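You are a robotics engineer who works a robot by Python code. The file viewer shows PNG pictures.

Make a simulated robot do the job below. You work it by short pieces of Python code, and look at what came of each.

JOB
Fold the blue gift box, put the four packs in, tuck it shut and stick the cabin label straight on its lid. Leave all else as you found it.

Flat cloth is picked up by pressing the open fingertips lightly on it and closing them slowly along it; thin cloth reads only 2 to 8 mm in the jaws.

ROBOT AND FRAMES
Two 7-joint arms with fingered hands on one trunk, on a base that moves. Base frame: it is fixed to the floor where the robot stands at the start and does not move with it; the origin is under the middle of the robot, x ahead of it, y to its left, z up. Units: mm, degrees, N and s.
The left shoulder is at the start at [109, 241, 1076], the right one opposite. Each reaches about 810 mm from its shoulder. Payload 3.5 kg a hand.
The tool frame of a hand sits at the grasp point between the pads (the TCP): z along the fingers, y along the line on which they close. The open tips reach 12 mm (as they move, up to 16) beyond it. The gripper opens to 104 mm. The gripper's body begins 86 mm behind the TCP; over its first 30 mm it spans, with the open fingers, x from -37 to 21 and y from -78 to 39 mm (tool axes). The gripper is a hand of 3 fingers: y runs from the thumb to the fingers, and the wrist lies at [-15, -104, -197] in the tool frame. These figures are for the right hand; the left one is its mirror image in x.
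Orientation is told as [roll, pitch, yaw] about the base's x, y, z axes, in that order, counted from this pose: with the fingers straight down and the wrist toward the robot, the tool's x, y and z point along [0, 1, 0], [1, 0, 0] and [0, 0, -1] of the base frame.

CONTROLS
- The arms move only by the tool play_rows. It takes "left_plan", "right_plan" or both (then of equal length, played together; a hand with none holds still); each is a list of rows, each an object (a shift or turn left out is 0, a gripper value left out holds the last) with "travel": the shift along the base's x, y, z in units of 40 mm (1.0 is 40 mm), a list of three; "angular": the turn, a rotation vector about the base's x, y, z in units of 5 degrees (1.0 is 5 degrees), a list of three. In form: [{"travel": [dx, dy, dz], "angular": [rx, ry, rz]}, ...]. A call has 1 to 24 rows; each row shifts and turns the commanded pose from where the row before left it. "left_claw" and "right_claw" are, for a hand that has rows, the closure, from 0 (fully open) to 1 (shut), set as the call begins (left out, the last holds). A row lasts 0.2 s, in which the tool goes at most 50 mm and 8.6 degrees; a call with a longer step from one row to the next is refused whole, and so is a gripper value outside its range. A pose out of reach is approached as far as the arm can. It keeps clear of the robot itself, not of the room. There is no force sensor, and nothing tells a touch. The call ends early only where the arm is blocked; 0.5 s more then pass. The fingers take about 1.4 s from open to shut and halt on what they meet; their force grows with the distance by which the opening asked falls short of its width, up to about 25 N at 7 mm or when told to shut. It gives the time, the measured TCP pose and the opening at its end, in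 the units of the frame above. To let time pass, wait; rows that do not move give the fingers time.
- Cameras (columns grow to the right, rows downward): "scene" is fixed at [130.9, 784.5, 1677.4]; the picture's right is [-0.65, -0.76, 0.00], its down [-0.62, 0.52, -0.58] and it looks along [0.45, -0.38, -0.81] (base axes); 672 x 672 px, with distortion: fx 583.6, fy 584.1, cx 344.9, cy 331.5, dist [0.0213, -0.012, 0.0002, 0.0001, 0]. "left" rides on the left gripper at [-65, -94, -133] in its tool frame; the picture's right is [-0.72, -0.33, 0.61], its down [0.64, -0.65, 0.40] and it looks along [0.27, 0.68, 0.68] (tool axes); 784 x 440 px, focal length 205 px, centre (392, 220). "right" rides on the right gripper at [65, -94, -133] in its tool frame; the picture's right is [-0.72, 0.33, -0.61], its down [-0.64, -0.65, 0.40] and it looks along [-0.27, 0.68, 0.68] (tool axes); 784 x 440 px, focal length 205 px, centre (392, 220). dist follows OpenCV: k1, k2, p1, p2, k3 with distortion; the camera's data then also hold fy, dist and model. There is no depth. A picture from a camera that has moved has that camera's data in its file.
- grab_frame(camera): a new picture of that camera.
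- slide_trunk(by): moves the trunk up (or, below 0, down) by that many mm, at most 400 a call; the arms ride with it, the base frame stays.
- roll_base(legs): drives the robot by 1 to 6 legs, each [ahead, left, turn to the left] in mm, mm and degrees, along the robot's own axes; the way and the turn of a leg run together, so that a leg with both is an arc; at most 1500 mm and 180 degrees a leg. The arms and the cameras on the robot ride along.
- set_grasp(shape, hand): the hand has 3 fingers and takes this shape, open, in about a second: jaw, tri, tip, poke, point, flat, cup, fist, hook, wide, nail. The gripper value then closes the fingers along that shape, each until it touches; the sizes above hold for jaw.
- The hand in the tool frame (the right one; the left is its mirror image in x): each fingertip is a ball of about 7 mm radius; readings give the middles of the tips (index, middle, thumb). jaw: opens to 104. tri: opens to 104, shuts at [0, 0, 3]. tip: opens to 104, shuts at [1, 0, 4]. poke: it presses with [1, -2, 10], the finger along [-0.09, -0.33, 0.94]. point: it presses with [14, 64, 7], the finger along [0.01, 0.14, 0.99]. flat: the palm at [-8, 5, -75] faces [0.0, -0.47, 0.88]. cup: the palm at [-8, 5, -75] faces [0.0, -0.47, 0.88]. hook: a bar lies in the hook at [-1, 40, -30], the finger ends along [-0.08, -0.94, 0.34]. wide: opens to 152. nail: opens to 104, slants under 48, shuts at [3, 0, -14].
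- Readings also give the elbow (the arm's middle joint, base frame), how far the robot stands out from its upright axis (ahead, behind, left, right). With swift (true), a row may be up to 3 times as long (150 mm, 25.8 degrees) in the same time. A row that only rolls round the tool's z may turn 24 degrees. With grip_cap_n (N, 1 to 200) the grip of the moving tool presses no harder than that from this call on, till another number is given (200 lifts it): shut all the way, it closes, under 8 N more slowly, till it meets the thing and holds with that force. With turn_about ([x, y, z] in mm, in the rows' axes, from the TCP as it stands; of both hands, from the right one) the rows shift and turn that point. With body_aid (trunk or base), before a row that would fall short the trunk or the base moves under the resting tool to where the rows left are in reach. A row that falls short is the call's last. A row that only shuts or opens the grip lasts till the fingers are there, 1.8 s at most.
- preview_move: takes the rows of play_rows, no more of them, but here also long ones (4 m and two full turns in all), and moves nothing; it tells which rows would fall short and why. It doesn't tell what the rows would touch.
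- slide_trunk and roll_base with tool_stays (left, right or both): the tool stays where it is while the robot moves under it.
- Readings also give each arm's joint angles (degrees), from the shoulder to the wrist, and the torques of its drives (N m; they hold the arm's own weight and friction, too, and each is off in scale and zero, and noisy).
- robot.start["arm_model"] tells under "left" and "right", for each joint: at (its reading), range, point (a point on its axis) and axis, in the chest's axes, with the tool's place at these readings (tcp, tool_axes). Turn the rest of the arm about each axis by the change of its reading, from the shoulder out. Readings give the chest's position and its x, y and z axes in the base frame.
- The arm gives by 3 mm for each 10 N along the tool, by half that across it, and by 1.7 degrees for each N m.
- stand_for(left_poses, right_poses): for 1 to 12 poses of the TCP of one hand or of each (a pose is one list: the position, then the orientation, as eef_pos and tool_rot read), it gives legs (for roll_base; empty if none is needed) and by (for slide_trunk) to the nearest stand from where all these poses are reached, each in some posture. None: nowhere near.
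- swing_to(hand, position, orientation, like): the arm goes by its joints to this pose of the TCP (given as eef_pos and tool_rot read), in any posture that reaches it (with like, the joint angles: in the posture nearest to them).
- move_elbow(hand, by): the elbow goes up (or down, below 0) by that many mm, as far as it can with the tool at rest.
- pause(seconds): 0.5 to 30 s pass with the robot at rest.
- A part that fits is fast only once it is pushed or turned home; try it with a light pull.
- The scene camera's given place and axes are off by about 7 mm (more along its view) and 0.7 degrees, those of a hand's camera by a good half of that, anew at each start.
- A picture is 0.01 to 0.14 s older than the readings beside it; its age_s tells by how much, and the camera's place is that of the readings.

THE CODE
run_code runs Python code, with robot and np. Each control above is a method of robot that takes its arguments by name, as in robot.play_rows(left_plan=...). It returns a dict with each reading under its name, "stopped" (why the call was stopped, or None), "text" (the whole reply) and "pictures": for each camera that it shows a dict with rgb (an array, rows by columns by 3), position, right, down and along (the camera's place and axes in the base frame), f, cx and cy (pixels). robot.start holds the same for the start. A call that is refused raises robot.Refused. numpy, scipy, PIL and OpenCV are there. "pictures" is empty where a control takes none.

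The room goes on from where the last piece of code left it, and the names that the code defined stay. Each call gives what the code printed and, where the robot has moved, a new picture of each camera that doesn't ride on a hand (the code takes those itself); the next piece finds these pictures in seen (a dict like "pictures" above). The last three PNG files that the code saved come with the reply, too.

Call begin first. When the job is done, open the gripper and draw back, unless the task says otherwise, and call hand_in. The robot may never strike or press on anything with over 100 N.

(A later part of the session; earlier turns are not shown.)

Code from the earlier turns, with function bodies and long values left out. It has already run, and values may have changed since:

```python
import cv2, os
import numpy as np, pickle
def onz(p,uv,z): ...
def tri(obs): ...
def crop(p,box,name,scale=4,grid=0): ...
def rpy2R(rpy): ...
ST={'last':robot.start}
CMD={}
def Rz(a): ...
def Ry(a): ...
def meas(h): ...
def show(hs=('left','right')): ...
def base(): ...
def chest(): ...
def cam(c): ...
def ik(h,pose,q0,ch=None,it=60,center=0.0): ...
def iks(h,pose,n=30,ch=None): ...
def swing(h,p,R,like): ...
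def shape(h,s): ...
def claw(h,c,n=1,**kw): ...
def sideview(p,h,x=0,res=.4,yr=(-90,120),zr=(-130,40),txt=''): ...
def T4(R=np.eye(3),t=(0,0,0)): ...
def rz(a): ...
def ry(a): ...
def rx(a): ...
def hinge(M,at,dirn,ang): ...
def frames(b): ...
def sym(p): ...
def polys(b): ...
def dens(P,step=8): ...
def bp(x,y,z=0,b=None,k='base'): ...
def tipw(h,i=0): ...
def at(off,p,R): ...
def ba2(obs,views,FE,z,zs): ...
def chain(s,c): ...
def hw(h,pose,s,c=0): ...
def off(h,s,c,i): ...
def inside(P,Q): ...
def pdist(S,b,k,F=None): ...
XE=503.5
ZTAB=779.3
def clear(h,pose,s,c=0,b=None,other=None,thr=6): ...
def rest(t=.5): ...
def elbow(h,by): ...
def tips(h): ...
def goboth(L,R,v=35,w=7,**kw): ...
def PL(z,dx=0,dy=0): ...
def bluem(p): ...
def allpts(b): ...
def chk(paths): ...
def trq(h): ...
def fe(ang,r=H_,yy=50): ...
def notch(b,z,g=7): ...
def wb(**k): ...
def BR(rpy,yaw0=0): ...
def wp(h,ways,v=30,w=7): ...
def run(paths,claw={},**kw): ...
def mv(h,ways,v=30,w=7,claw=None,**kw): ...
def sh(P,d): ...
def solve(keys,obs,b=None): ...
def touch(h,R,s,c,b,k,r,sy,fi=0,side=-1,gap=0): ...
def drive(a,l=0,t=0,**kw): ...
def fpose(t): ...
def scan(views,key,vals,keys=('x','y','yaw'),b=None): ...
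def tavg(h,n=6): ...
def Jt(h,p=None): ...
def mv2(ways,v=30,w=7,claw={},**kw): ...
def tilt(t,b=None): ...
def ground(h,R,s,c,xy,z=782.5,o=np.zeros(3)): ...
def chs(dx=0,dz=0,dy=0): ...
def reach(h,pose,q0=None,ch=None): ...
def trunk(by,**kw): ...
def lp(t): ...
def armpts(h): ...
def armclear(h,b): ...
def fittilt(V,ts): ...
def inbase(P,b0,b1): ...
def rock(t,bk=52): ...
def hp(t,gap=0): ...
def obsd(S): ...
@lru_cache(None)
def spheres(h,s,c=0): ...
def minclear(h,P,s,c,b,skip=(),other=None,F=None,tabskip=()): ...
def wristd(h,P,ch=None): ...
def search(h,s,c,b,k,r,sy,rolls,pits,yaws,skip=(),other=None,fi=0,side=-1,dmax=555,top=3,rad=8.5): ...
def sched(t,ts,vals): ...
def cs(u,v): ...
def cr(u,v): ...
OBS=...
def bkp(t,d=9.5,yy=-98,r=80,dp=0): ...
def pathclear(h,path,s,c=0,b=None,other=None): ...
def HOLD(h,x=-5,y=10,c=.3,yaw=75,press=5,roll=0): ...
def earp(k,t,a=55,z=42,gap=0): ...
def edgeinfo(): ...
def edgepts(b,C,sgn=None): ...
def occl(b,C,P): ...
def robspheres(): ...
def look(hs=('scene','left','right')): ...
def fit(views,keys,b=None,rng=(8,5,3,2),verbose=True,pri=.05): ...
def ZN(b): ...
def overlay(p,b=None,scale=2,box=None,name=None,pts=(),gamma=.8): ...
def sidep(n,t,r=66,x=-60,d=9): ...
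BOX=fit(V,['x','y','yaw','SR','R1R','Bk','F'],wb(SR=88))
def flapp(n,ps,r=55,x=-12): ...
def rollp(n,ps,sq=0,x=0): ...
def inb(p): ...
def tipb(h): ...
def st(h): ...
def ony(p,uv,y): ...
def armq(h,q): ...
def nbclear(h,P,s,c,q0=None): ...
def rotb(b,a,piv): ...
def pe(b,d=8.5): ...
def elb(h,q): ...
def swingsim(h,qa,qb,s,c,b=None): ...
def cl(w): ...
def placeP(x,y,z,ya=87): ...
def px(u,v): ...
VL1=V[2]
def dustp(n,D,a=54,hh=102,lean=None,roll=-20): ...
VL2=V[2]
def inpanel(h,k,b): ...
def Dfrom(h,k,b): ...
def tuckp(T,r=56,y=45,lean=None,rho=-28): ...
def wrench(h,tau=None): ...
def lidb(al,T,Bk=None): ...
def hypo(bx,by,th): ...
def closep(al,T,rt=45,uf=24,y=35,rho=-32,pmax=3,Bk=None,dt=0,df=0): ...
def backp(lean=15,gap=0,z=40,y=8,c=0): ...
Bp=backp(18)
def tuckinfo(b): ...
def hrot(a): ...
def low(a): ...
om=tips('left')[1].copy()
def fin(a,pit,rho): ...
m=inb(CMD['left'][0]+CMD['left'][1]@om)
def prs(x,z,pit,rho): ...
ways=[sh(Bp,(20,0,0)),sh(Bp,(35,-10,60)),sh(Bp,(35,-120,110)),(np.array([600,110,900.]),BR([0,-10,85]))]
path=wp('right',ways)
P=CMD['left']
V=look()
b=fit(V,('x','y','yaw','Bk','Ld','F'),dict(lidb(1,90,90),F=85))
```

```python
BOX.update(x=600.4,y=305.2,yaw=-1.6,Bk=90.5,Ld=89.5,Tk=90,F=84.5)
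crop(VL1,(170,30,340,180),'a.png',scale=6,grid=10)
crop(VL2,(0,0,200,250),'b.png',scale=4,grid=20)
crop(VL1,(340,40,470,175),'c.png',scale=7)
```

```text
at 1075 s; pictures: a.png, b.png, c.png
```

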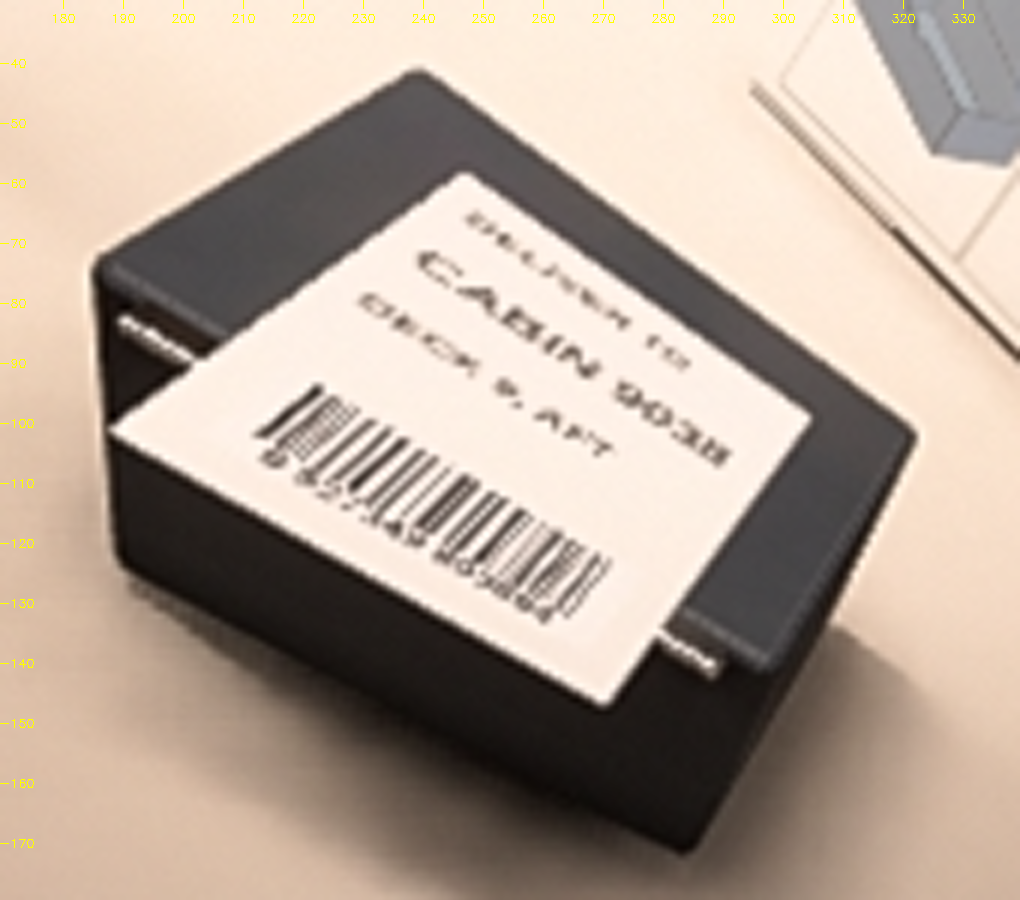

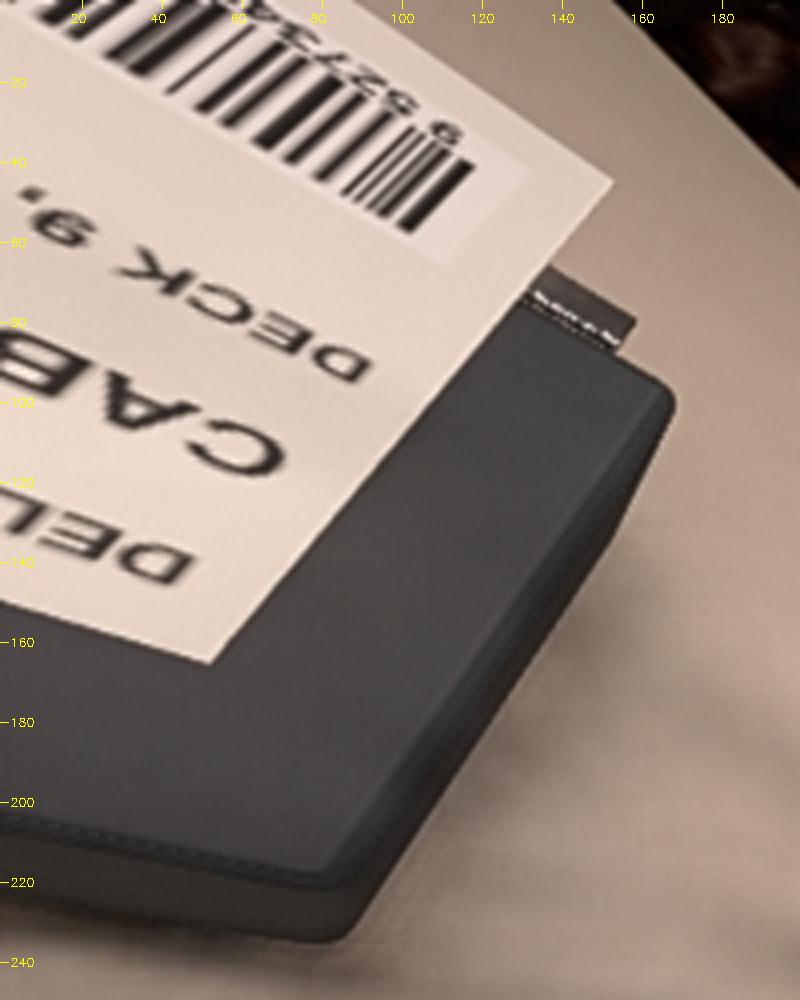

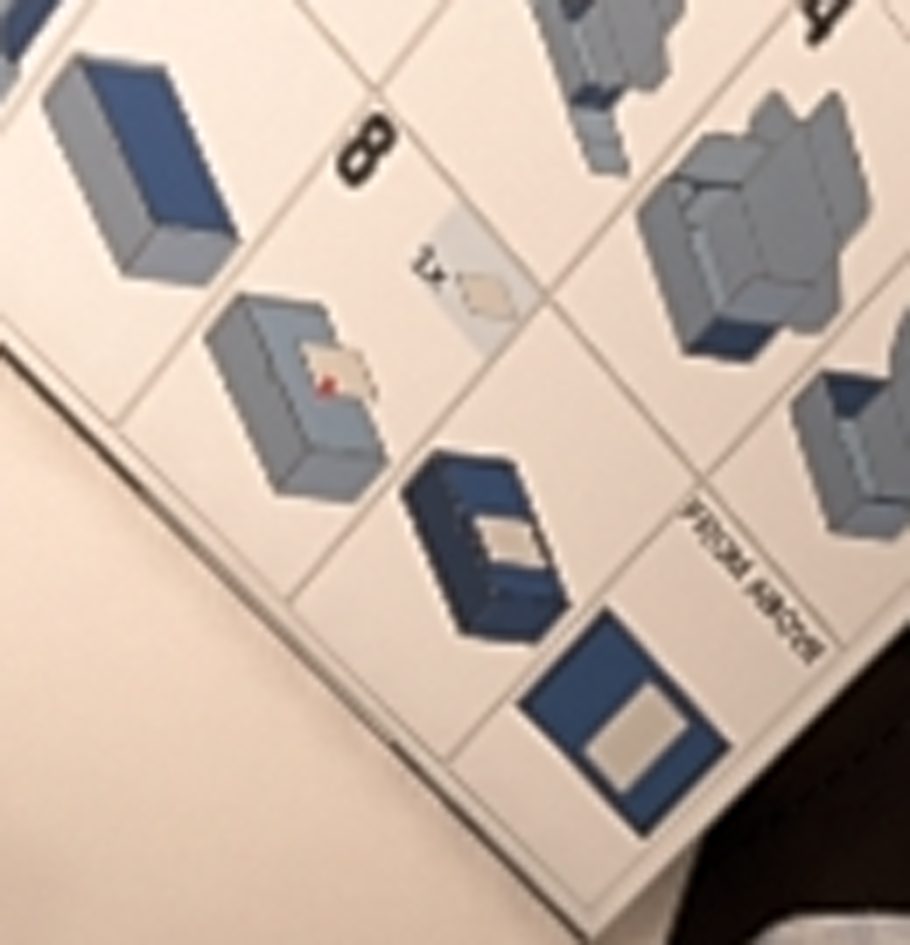

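```python
print('NL',tri([(VL1,(170+108/6,30+430/6)),(VL2,(615/4,181/4))]))
print('FL',tri([(VL1,(170+466/6,30+171/6)),(VL2,(211/4,665/4))]))
LB=np.array([onz(VL1,(170+u/6,30+v/6),854) for u,v in ((466,171),(813,416),(608,708),(108,430))]); print(LB,LB.mean(0),[round(np.linalg.norm(LB[i]-LB[(i+1)%4]),1) for i in range(4)],np.degrees(np.arctan2(*(LB[0]+LB[1]-LB[2]-LB[3])[1::-1])))
print('bar',onz(VL2,(637/4,320/4),848),onz(VL2,(551/4,265/4),848),'body',onz(VL2,(660/4,385/4),853))
Hm=cv2.getPerspectiveTransform(np.float32([(605,606),(730,746),(645,838),(518,704)]),np.float32([(78.5,119.5),(78.5,-119.5),(-78.5,-119.5),(-78.5,119.5)]))
q=cv2.perspectiveTransform(np.float32([[(649,681),(689,726),(623,795),(583,751)]]),Hm)[0]; print(q,q.mean(0))
for s in ('jaw','tip','tri'):
    try: print(s,[np.round(c,0).tolist() for c in chain(s,1)])
    except Exception as e: print(s,e)
def labR(mode,yaw,tilt):
    R=Rz(yaw)@rpy2R([0,-90+tilt,0])
    return R if mode=='A' else R@Rz(180)
bc=lidb(0,90,90); bc['F']=84.5
for mode in 'AB':
  for th in (12,14,16,18,20):
    far=bp(57,-21,84.2); R=labR(mode,BOX['yaw'],th); P=(far-R[:,2]*(102+3.5),R)
    print(mode,th,np.round(inb(P[0])),clear('right',P,'jaw',1,bc,thr=12))
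```

```text
NL (array([596.1, -64.4, 856. ]), [1.4, 1.4])
FL (array([706.1, -34.3, 856.8]), [0.9, 0.9])
[[ 709.   -31.1  854. ]
 [ 729.8 -105.4  854. ]
 [ 617.2 -136.6  854. ]
 [ 596.9  -61.6  854. ]] [663.2 -83.7 854. ] [np.float64(77.2), np.float64(116.8), np.float64(77.7), np.float64(116.1)] 15.34692219997655
bar [613.1 -49.5 848. ] [615.7 -60.9 848. ] body [624.4 -38.8 853. ]
[[ 57.7  15.9]
 [ 57.2 -61.6]
 [-61.4 -58.8]
 [-60.1  18.5]] [ -1.6 -21.5]
jaw [[[8.0, 21.0, -36.0], [7.0, 13.0, -10.0], [6.0, 4.0, 4.0]], [[-13.0, 33.0, -28.0], [-12.0, 16.0, -3.0], [-10.0, 4.0, 4.0]], [[4.0, -28.0, -47.0], [2.0, -13.0, -16.0], [-1.0, -4.0, 1.0]]]
tip [[[7.0, 23.0, -35.0], [4.0, 13.0, -9.0], [2.0, 4.0, 3.0]], [[-12.0, 26.0, -28.0], [-10.0, 0.0, -34.0], [-8.0, -3.0, -53.0]], [[4.0, -24.0, -48.0], [0.0, -12.0, -16.0], [-3.0, -4.0, 2.0]]]
tri list index out of range
A 12 [-46. -21. 106.] F:thumb1/-2.0 Ld:thumb1/1.3 Tk:thumb1/1.3
A 14 [-45. -21. 110.] F:thumb1/2.6 Ld:thumb1/5.8 Tk:thumb1/5.8
A 16 [-44. -21. 113.] F:thumb1/7.4 Ld:thumb1/9.9 Tk:thumb1/9.9
A 18 [-43. -21. 117.] 
A 20 [-42. -21. 120.] 
B 12 [-46. -21. 106.] F:middle1/-5.5 Ld:middle1/-9.0 Tk:middle1/-9.0
B 14 [-45. -21. 110.] F:middle1/-4.3 Ld:middle1/-5.1 Tk:middle1/-5.1
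B 16 [-44. -21. 113.] F:middle1/-1.1 Ld:middle1/-0.6 Tk:middle1/-0.6
B 18 [-43. -21. 117.] F:middle1/3.1 Ld:middle1/3.8 Tk:middle1/3.8
B 20 [-42. -21. 120.] F:middle1/7.7 Ld:middle1/7.8 Tk:middle1/7.8
at 1075 s; pictures: none, as the robot has not moved
```

```python
LAX=15.4; LN=np.array([606.2,-100.3,855.5]); lu=Rz(LAX)[:,0]
OBS['label']=((688,-77,855),(1,1,1),16)
def pickp(tilt,d=10,dz=0):
    R=labR('A',LAX,tilt); return at(np.array([-1.5,0,3.]),LN+lu*d+[0,0,dz],R)
for tilt in (4,8,12):
    P=pickp(tilt); S,N=hw('right',P,'jaw',.8); d=np.hypot(np.maximum(S[:,2]-ZTAB,0),np.maximum(XE-S[:,0],0))-S[:,3]
    N=np.array(N); print(tilt,[(n,round(d[N==n].min())) for n in ('thumb0','thumb1','palm','cam','wrist')],round(obsd(S).min()))
c0,R0=chest(); bs,th0=base()
def hypo(bx,by,th,dz=0):
    Q=Rz(th-th0); return (np.r_[bx,by,dz]+Q@(c0-np.r_[bs,0]),Q@R0)
far=bp(57,-21.5,84.2); R=labR('A',BOX['yaw'],15); PL=(far-R[:,2]*107,R)
for st_ in ((20,330,0),(40,330,-10),(0,330,0)):
    ch=hypo(*st_); print(st_)
    for nm,P in (('pick',pickp(8)),('place',PL)):
        for q,m_,el in iks('right',P,ch=ch)[:3]: print('  ',nm,q.round().astype(int),round(m_),el.round(),round(wristd('right',P,ch)))
```

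```text
4 [('thumb0', 37), ('thumb1', 35), ('palm', 15), ('cam', 24), ('wrist', -2)] 14
8 [('thumb0', 41), ('thumb1', 39), ('palm', 23), ('cam', 30), ('wrist', 8)] 15
12 [('thumb0', 46), ('thumb1', 43), ('palm', 31), ('cam', 36), ('wrist', 18)] 16
(20, 330, 0)
   pick [16 38 -3 66  9 53 35] 61 [164. -92. 879.] 517
   pick [ 19  48 -22  66  33  57  22] 58 [ 170. -125.  911.] 517
   pick [16 30  9 66 -9 53 45] 53 [167. -64. 860.] 517
   place [ 24  16 -59 106 -92 -62  92] 38 [195.  34. 828.] 394
   place [ 14   9 -47 106  78  49 -86] 32 [149.  69. 815.] 394
(40, 330, -10)
   pick [ 32  42 -34  63  28  55  23] 60 [ 166. -123.  901.] 524
   pick [ 27  30 -10  63  -2  52  39] 53 [162. -83. 868.] 524
   pick [ 26  24   1  63 -17  53  47] 47 [167. -59. 855.] 524
   place [ 29  10 -68 101 -91 -61  93] 33 [188.  39. 829.] 413
   place [ 18   4 -56 101  78  48 -85] 27 [144.  73. 816.] 413
(0, 330, 0)
   pick [21 39 -8 61 11 54 33] 59 [166. -93. 885.] 529
   pick [ 25  46 -25  61  31  57  24] 58 [ 171. -118.  909.] 529
   pick [21 31  6 61 -9 54 44] 54 [168. -64. 865.] 529
   place [ 27  15 -59 103 -90 -61  93] 38 [190.  37. 832.] 405
   place [ 17   8 -47 103  80  49 -86] 31 [147.  71. 817.] 405
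at 1075 s; pictures: none, as the robot has not moved
```

```python
def pickB(tilt,d=10,dz=0):
    R=labR('B',LAX,tilt); return at(np.array([-1.5,0,3.]),LN+lu*d+[0,0,dz],R)
R=labR('B',BOX['yaw'],19); PLB=(far-R[:,2]*107,R)
print(minclear('right',pickB(0),'jaw',.8,bc), pickB(0)[0]+pickB(0)[1]@[-15,-104,-197], PLB[0]+PLB[1]@[-15,-104,-197])
for st_ in ((20,330,0),(20,400,0),(40,400,-10)):
    ch=hypo(*st_); print(st_)
    for nm,P in (('pick',pickB(0)),('place',PLB)):
        for q,m_,el in iks('right',P,ch=ch)[:3]: print('  ',nm,q.round().astype(int),round(m_),el.round(),round(wristd('right',P,ch)))
show()
```

```text
(12.2, 'table:indextip') [ 419.4 -137.7  959.5] [ 403.7  304.2 1061.9]
(20, 330, 0)
   pick [  24   78  -31  102 -114   22   10] 42 [ 159. -199. 1042.] 410
   pick [  13   70  -14  102 -113   29    2] 42 [ 148. -189. 1008.] 410
   pick [ 29   9  38 102  38 -86 135] 29 [226.  26. 840.] 410
   place [ 103   17 -102  115   53  -86  -76] 29 [ 415.   30. 1117.] 359
   place [ 107   17 -105  115 -125   83  106] 29 [ 415.   34. 1133.] 359
(20, 400, 0)
   pick [ 45  83 -57  89 -66  16 -35] 55 [ 164. -134. 1074.] 453
   pick [ 31  82 -40  89 -71  18 -32] 55 [ 159. -133. 1064.] 453
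   pick [ 19  79 -25  89 -78  22 -29] 55 [ 154. -130. 1048.] 453
   place [100  32 -99 124  49 -86 -82] 20 [ 389.   28. 1101.] 323
   place [ 103   32 -102  124 -130   84  100] 20 [ 390.   29. 1114.] 323
   place [ 27 -23 -17 124 151 109   1] 0 [214. 289. 857.] 323
(40, 400, -10)
   pick [ 64  70 -70  87 -82  22 -23] 57 [ 152. -140. 1045.] 460
   pick [ 48  67 -48  87 -90  29 -22] 57 [ 145. -132. 1015.] 460
   pick [ 37  15  28  87  43 -82 131] 33 [221.  35. 864.] 460
   place [ 101   19 -100  118   51  -83  -84] 26 [ 374.   30. 1107.] 349
   place [ 105   18 -103  118 -128   81   98] 26 [ 375.   33. 1124.] 349
left pos [501.7 540.4 946.9] rpy [-16.    8.3  -1.5] err [-2.2  1.  -0.7] [ 0.   0.3 -0. ] open 46.2 q [ 116   49 -101  116   88  -54   48] elb [ 192.  769. 1165.]
right pos [600.9 108.4 899. ] rpy [-0.  -9.7 83.3] err [ 0.9 -1.6 -1. ] [-0.3  0.  -0.2] open 52.0 q [ 79 100 -78 126 120 -42 -49] elb [ 409. -230. 1131.]
at 1075 s; pictures: none, as the robot has not moved
```

```python
mv2([((np.array([500,560,1000.]),BR([-10,0,-10])),(np.array([600,100,1000.]),BR([0,-10,80])))])
def goto(bx,by,th=None):
    bs,t0=base(); d=Rz(-t0)[:2,:2]@(np.array([bx,by])-bs); drive(float(d[0]),float(d[1]),0)
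    if th is not None: drive(0,0,float(th-base()[1]))
goto(60,320,0); goto(20,400); show(); print(chest()[0])
PP=sh(pickB(0),-lu*70+[0,0,70])
for q,m_,el in iks('right',PP)[:6]: print(q.round().astype(int),round(m_),el.round())
```

```text
base (array([ 58.7, 322.1]), 25.1) 
base (array([ 64.7, 324.9]), 0.29999999999999716) 
base (array([ 20. , 400.7]), 0.09999999999999787) 
left pos [507.1 535.2 999.8] rpy [ -9.9   0.1 -36.7] err [0. 0. 0.] [0. 0. 0.] open 46.2 q [118  54 -97 117  92 -55  32] elb [ 299.  870. 1175.]
right pos [403.8  72.4 998.6] rpy [  0.  -10.2  53.2] err [0. 0. 0.] [0. 0. 0.] open 52.0 q [ 95 102 -73 127 122 -56 -34] elb [  74. -142. 1138.]
[  86.9  399.4 1127.7]
[ 44 101 -60 102 -41  14 -52] 42 [ 103. -142. 1158.]
[-14  62  32 102 -94  49 -25] 42 [  77. -115.  999.]
[ 58 100 -71 102 129 -16 136] 35 [  98. -143. 1147.]
[ 15  35  40 102  63 -83 145] 27 [145. -29. 890.]
[ 118   13  121  102  122   89 -137] 26 [ 390.   70. 1190.]
[ -11  122  -32  102 -108  -25   35] 25 [ 186. -105. 1249.]
at 1081 s; pictures: scene
```

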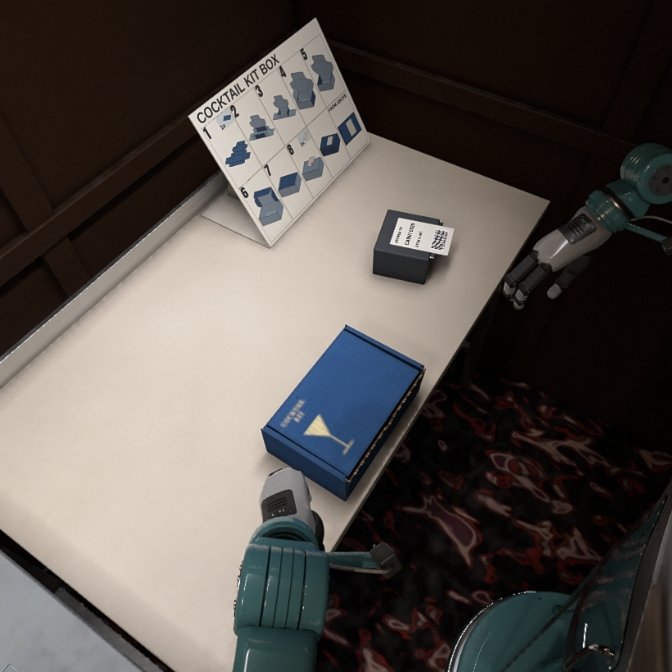

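```python
PP=sh(pickB(0),-lu*90+[0,0,100])
qb=ik('right',PP,[-14,62,32,102,-94,49,-25],None,center=0); print(qb[:3])
rs=swingsim('right',ST['last']['right_joint angles'],qb[0],'jaw',.5,bc)
for r in rs: print(r)
if min(r[1][0] for r in rs)>40:
    swing('right',*PP,qb[0])
    V=look(); overlay(V[2],{},scale=1.5,name='c.png',pts=list(LB))
```

```text
(array([-18.4,  61.1,  42.2, 105.6, -92.9,  54.6, -23.7]), np.float64(3.5126031903222206e-05), 38.375365236286356)
([404, 72, 999], (181.0, 'F:middletip'), 220)
([472, 38, 1010], (183.9, 'SR:indextip'), 219)
([533, 17, 1042], (200.1, 'table:thumbtip'), 219)
([579, 11, 1087], (223.2, 'table:thumbtip'), 219)
([607, 17, 1134], (266.6, 'table:thumbtip'), 220)
([618, 28, 1173], (253.8, 'table:cam'), 222)
([614, 41, 1198], (247.5, 'table:cam'), 224)
([604, 50, 1202], (246.6, 'table:cam'), 226)
([593, 51, 1184], (248.2, 'table:cam'), 230)
([585, 40, 1145], (237.7, 'table:palm'), 233)
([577, 10, 1089], (184.6, 'table:index0'), 237)
([562, -45, 1022], (127.8, 'table:index2'), 242)
([527, -124, 956], (115.8, 'table:middle1'), 212)
code14:5: UserWarning: Gimbal lock detected. Setting third angle to zero since it is not possible to uniquely determine all angles.
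  P=(np.array(p,float),R); w=wpose(P)

right pos [ 526.8 -123.9  956.2] rpy [-39.   89.7 156.4] err [ 0.2 -0.1  0.7] [ 0.1  0.3 -0. ] open 51.9 q [-18  61  42 106 -93  56 -24] elb [  64. -110. 1001.]
at 1086 s; pictures: scene, c.png
```

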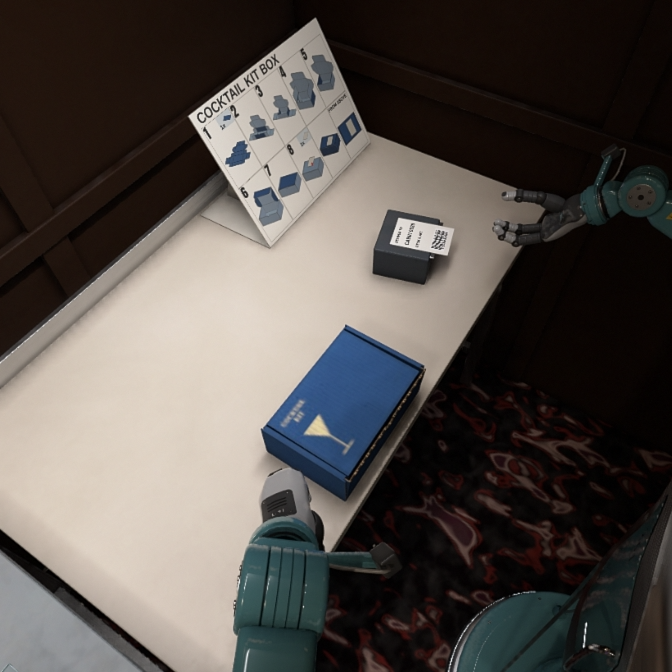

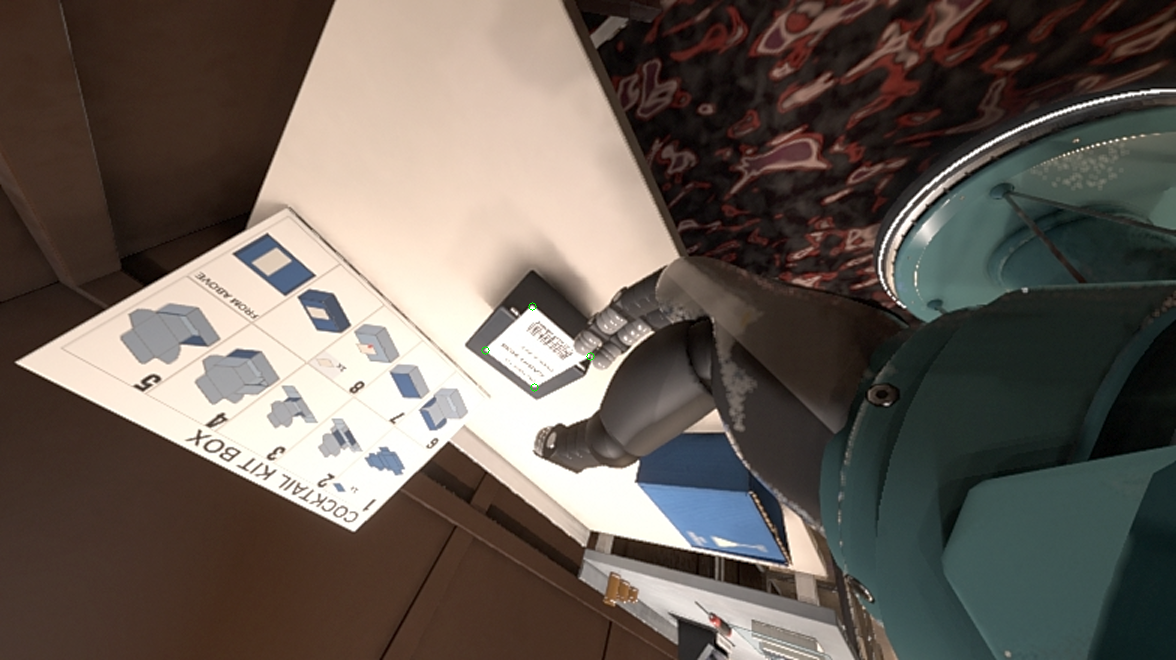

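```python
G=pickB(0)
mv('right',[sh(G,-lu*60+[0,0,10]),sh(G,-lu*38)],v=20,claw=.76)
show(['right']); print([tipw('right',i) for i in range(3)])
V=look(); VL3=V[2]
crop(V[2],(240,150,440,330),'c.png',scale=5,grid=10)
crop(V[0],(365,200,485,290),'a.png',scale=8,grid=10)
```

```text
right pos [ 577.  -108.6  856.3] rpy [-48.5  89.8 147. ] err [0.2 1.3 0.8] [0.1 0.2 0.1] open 23.6 q [  0  60  12  92 -96  42 -30] elb [ 107. -102.  975.]
[array([ 581.8, -113.6,  837.5]), array([577.9, -96.5, 836.8]), array([ 580.2, -107.8,  877. ])]
at 1088 s; pictures: scene, c.png, a.png
```

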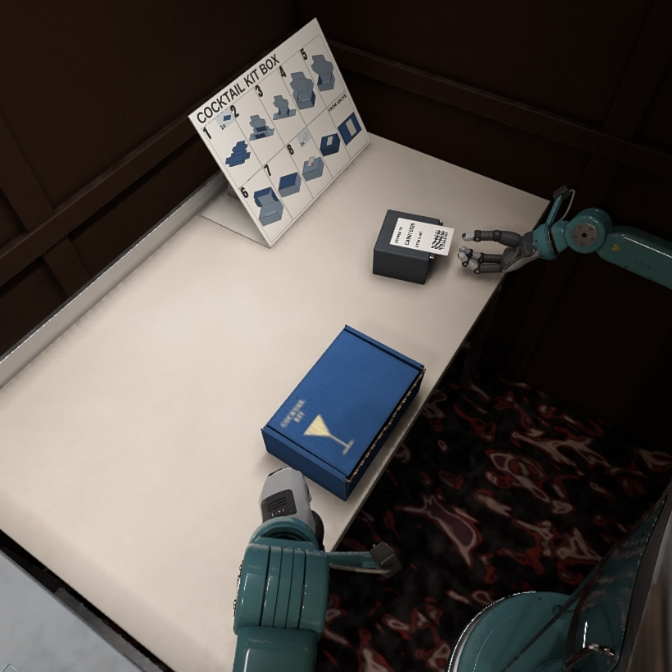

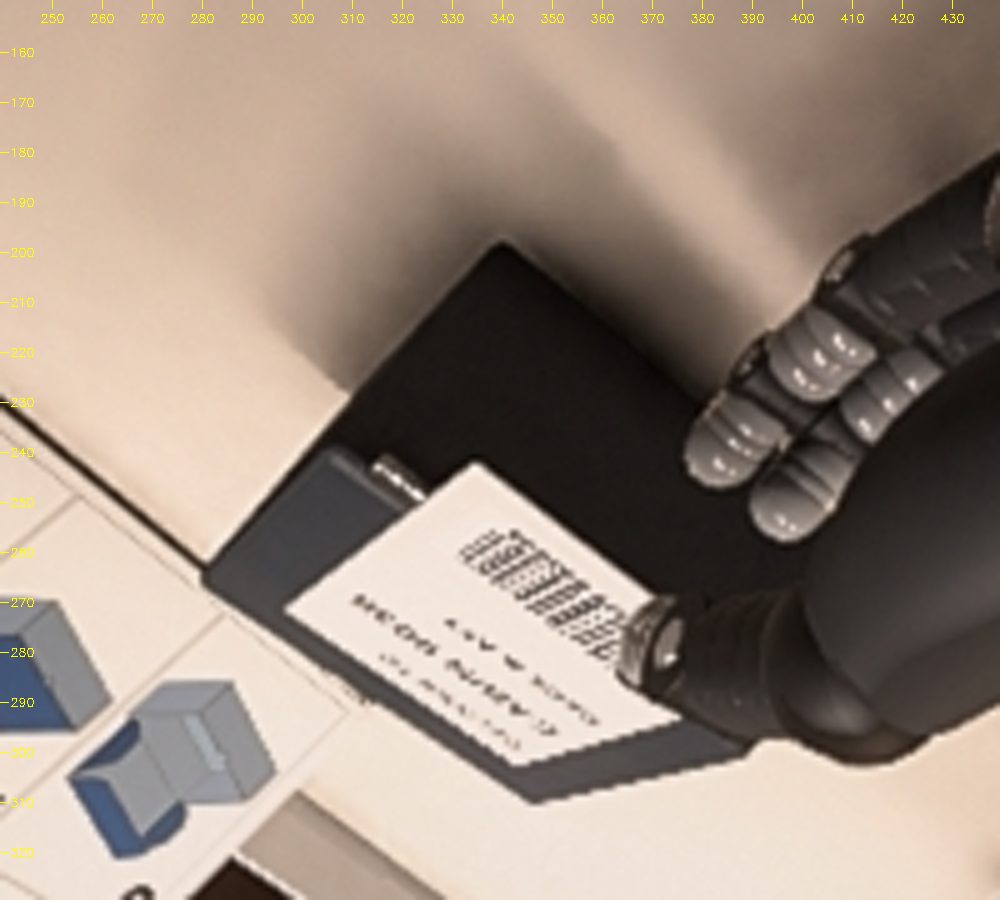

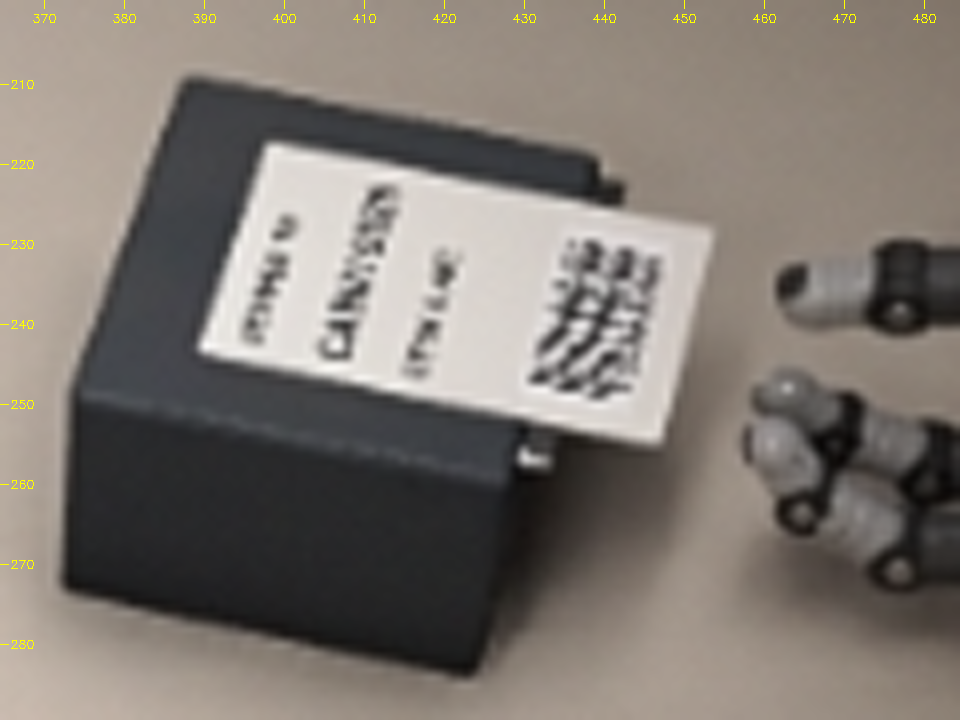

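```python
s_=lambda u,v:(365+u/8,200+v/8); r_=lambda u,v:(240+u/5,150+v/5); l_=lambda u,v:(170+u/6,30+v/6)
obs={'FL':[(V[0],s_(195,351)),(VL3,r_(520,768)),(VL1,l_(466,171)),(VL2,(211/4,665/4))],
     'FR':[(V[0],s_(267,141)),(VL3,r_(284,609)),(VL1,l_(813,416))],
     'NR':[(V[0],s_(716,229)),(VL3,r_(477,460)),(VL1,l_(608,708))],
     'NL':[(V[0],s_(662,443)),(VL1,l_(108,430)),(VL2,(615/4,181/4))]}
LC={}
for k,o in obs.items(): LC[k],e=tri(o); print(k,LC[k],e)
LN2=(LC['NL']+LC['NR'])/2; LF=(LC['FL']+LC['FR'])/2; print(LN2,LF,np.linalg.norm(LF-LN2),np.degrees(np.arctan2(*(LF-LN2)[1::-1])))
bar,e=tri([(V[0],s_(627,184)),(VL3,r_(385,455))]); print(bar,e,(bar-LN2)@lu)
print([onz(VL3,r_(*uv),LN2[2]) for uv in ((477,460),(284,609),(520,768))])
```

```text
FL [705.9 -33.6 855.8] [2.2, 0.8, 0.7, 1.7]
FR [ 726.2 -107.1  855.5] [2.3, 1.8, 1.0]
NR [ 615.8 -137.6  854.7] [1.8, 1.6, 0.8]
NL [595.3 -64.2 855.2] [1.4, 1.4, 1.8]
[ 605.6 -100.9  854.9] [716.  -70.3 855.6] 114.62072843158164 15.485292410044371
[ 642.  -143.   851.9] [1.3, 1.3] 23.969001151157258
[array([ 617.2, -138.6,  854.9]), array([ 730.5, -107.2,  854.9]), array([709.9, -30.8, 854.9])]
at 1088 s; pictures: none, as the robot has not moved
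```

```python
LN=np.array([605.8,-100.8,854.2]); LAX=15.5; lu=Rz(LAX)[:,0]
G=pickB(0,d=12)
mv('right',[sh(G,-lu*20),G],v=5)
show(['right']); print([tipw('right',i) for i in range(3)])
claw('right',1,grip_cap_n=7); rest(1)
show(['right']); print(tips('right'),[tipw('right',i) for i in range(3)])
V=look(); VL4=V
crop(V[2],(240,150,440,330),'c.png',scale=5,grid=10)
crop(V[0],(365,200,485,290),'a.png',scale=8,grid=10)
```

```text
right pos [614.3 -99.5 853.6] rpy [-43.9  89.7 151.4] err [-0.6  0.3 -0.6] [ 0.1  0.3 -0.2] open 23.8 q [ 14  58   1  86 -99  43 -29] elb [144. -98. 968.]
[array([ 619.1, -104.4,  834.8]), array([615.2, -87.3, 834.1]), array([617.5, -98.7, 874.3])]
right pos [ 614.7 -100.4  854.7] rpy [-35.9  89.8 159.6] err [-0.1 -0.5  0.5] [ 0.1  0.2 -0. ] open 0.2 q [  14   58    1   87 -100   43  -28] elb [142. -95. 968.]
[[  6.9   4.3   3.7]
 [-10.9   5.5   4.3]
 [ -0.1  -5.3   3.6]] [array([ 620.1, -106. ,  850.4]), array([615.9, -88.7, 849.2]), array([618.2, -99.3, 860. ])]
at 1093 s; pictures: scene, c.png, a.png
```

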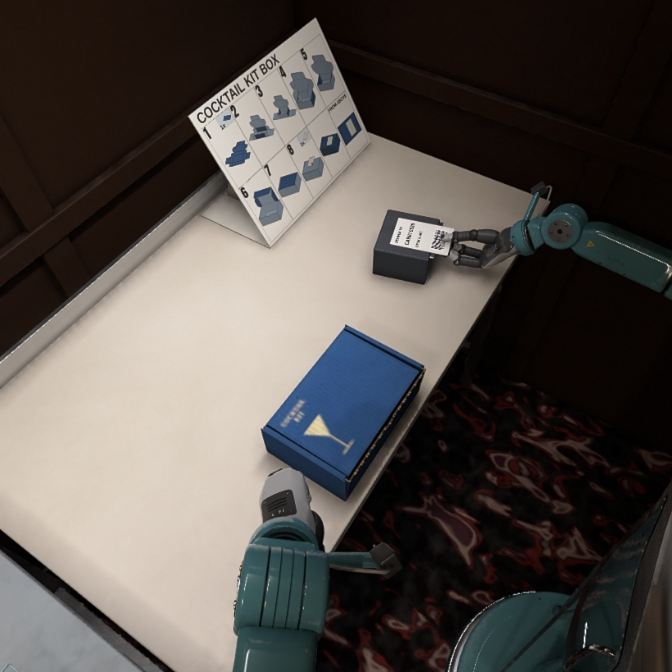

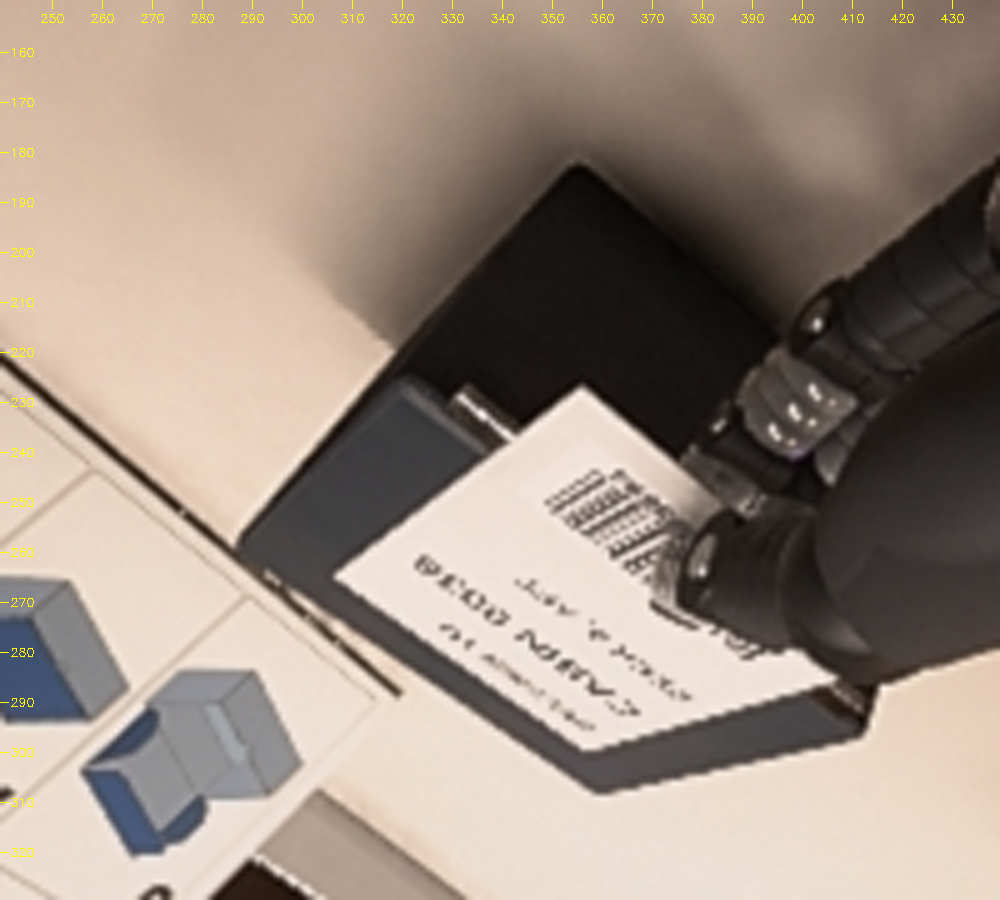

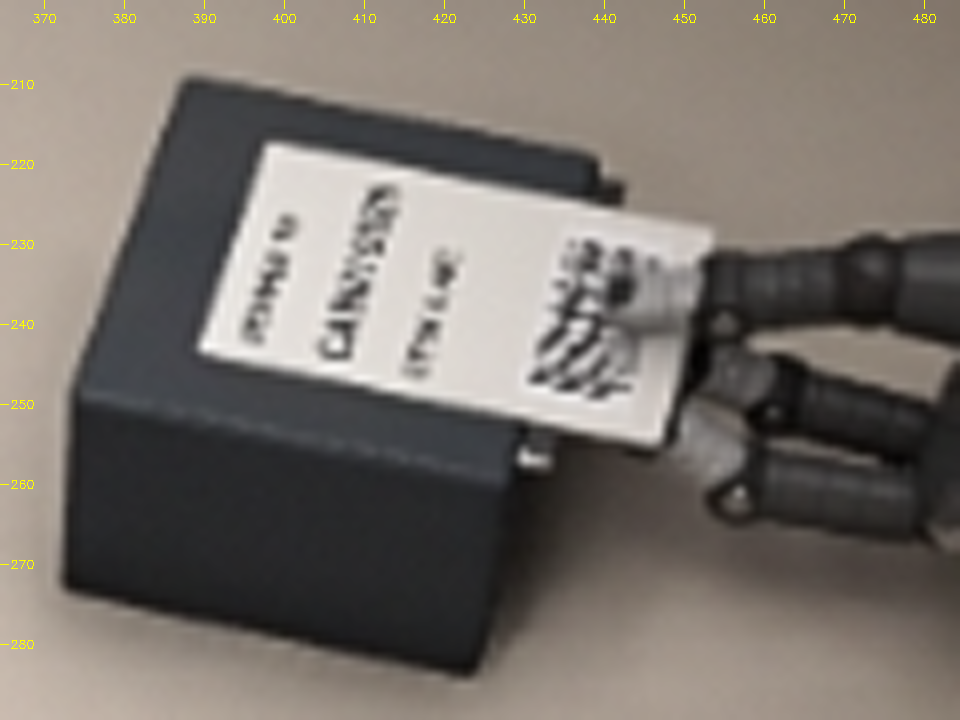

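```python
Rl=Rz(LAX); farp=LN+lu*114.6
def peel(a,up=0,back=0):
    Q=Rl@Ry(a)@Rl.T; return (farp+Q@(G[0]-farp)+[0,0,up]-lu*back,Q@G[1])
print(peel(7)[0])
mv('right',[peel(3.5),peel(7)],v=2.5,w=2)
show(['right']); print(tips('right'))
V=look()
crop(V[2],(240,150,440,330),'c.png',scale=5,grid=10)
crop(V[0],(365,200,485,290),'a.png',scale=8,grid=10)
```

```text
[615.6 -99.6 867.1]
right pos [ 615.8 -100.1  865. ] rpy [  -0.9   83.  -165.5] err [ 0.1 -0.4 -2.1] [ 0.1  0.  -0.1] open 0.2 q [  19   62   -3   88 -103   50  -21] elb [ 155. -108.  986.]
[[  5.4   6.1   3.4]
 [-11.    4.7   3.7]
 [ -0.1  -5.3   3.6]]
at 1094 s; pictures: scene, c.png, a.png
```

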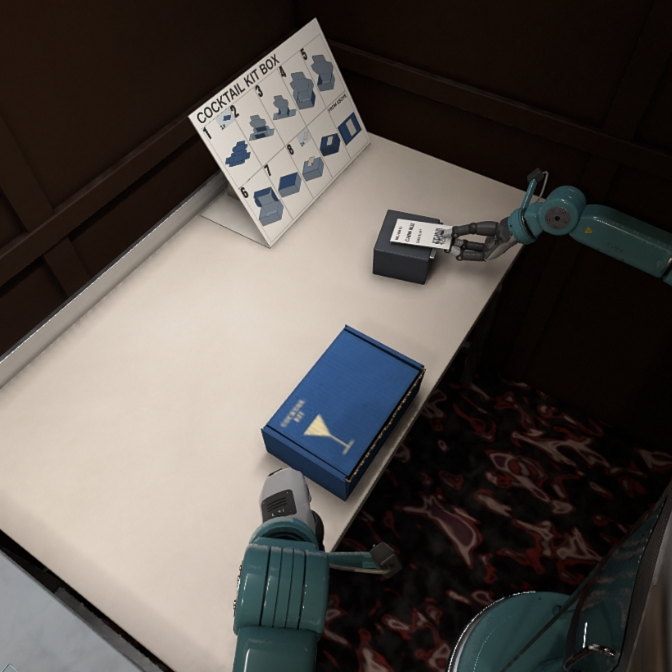

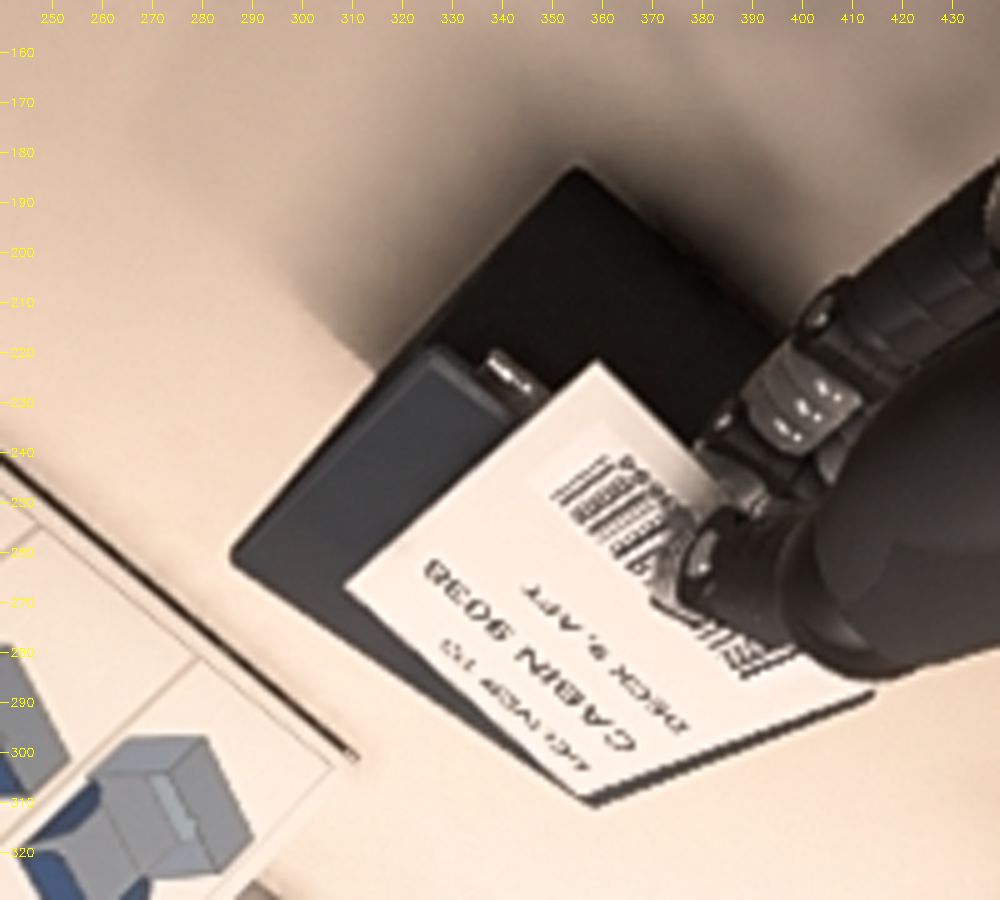

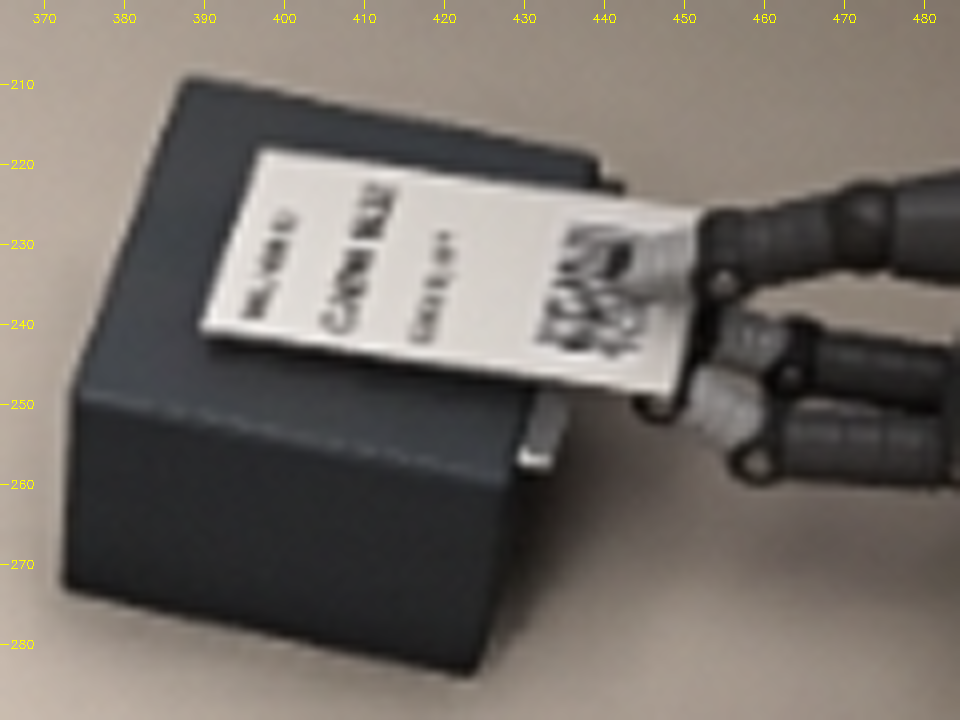

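```python
mv('right',[peel(7,up=10,back=2)],v=4); mv('right',[peel(7,up=55,back=25)],v=12)
rest(1)
V=look(); VL5=V; M5=meas('right'); show(['right'])
crop(V[2],(270,180,450,340),'c.png',scale=6,grid=10)
crop(V[0],(385,180,505,270),'a.png',scale=8,grid=10)
```

```text
right pos [ 591.4 -105.1  921.7] rpy [  -1.2   82.9 -165.8] err [-0.1  1.2 -0.4] [ 0.1  0.1 -0.1] open 0.2 q [  9  70   9  96 -98  53 -16] elb [ 134. -125. 1021.]
at 1097 s; pictures: scene, c.png, a.png
```

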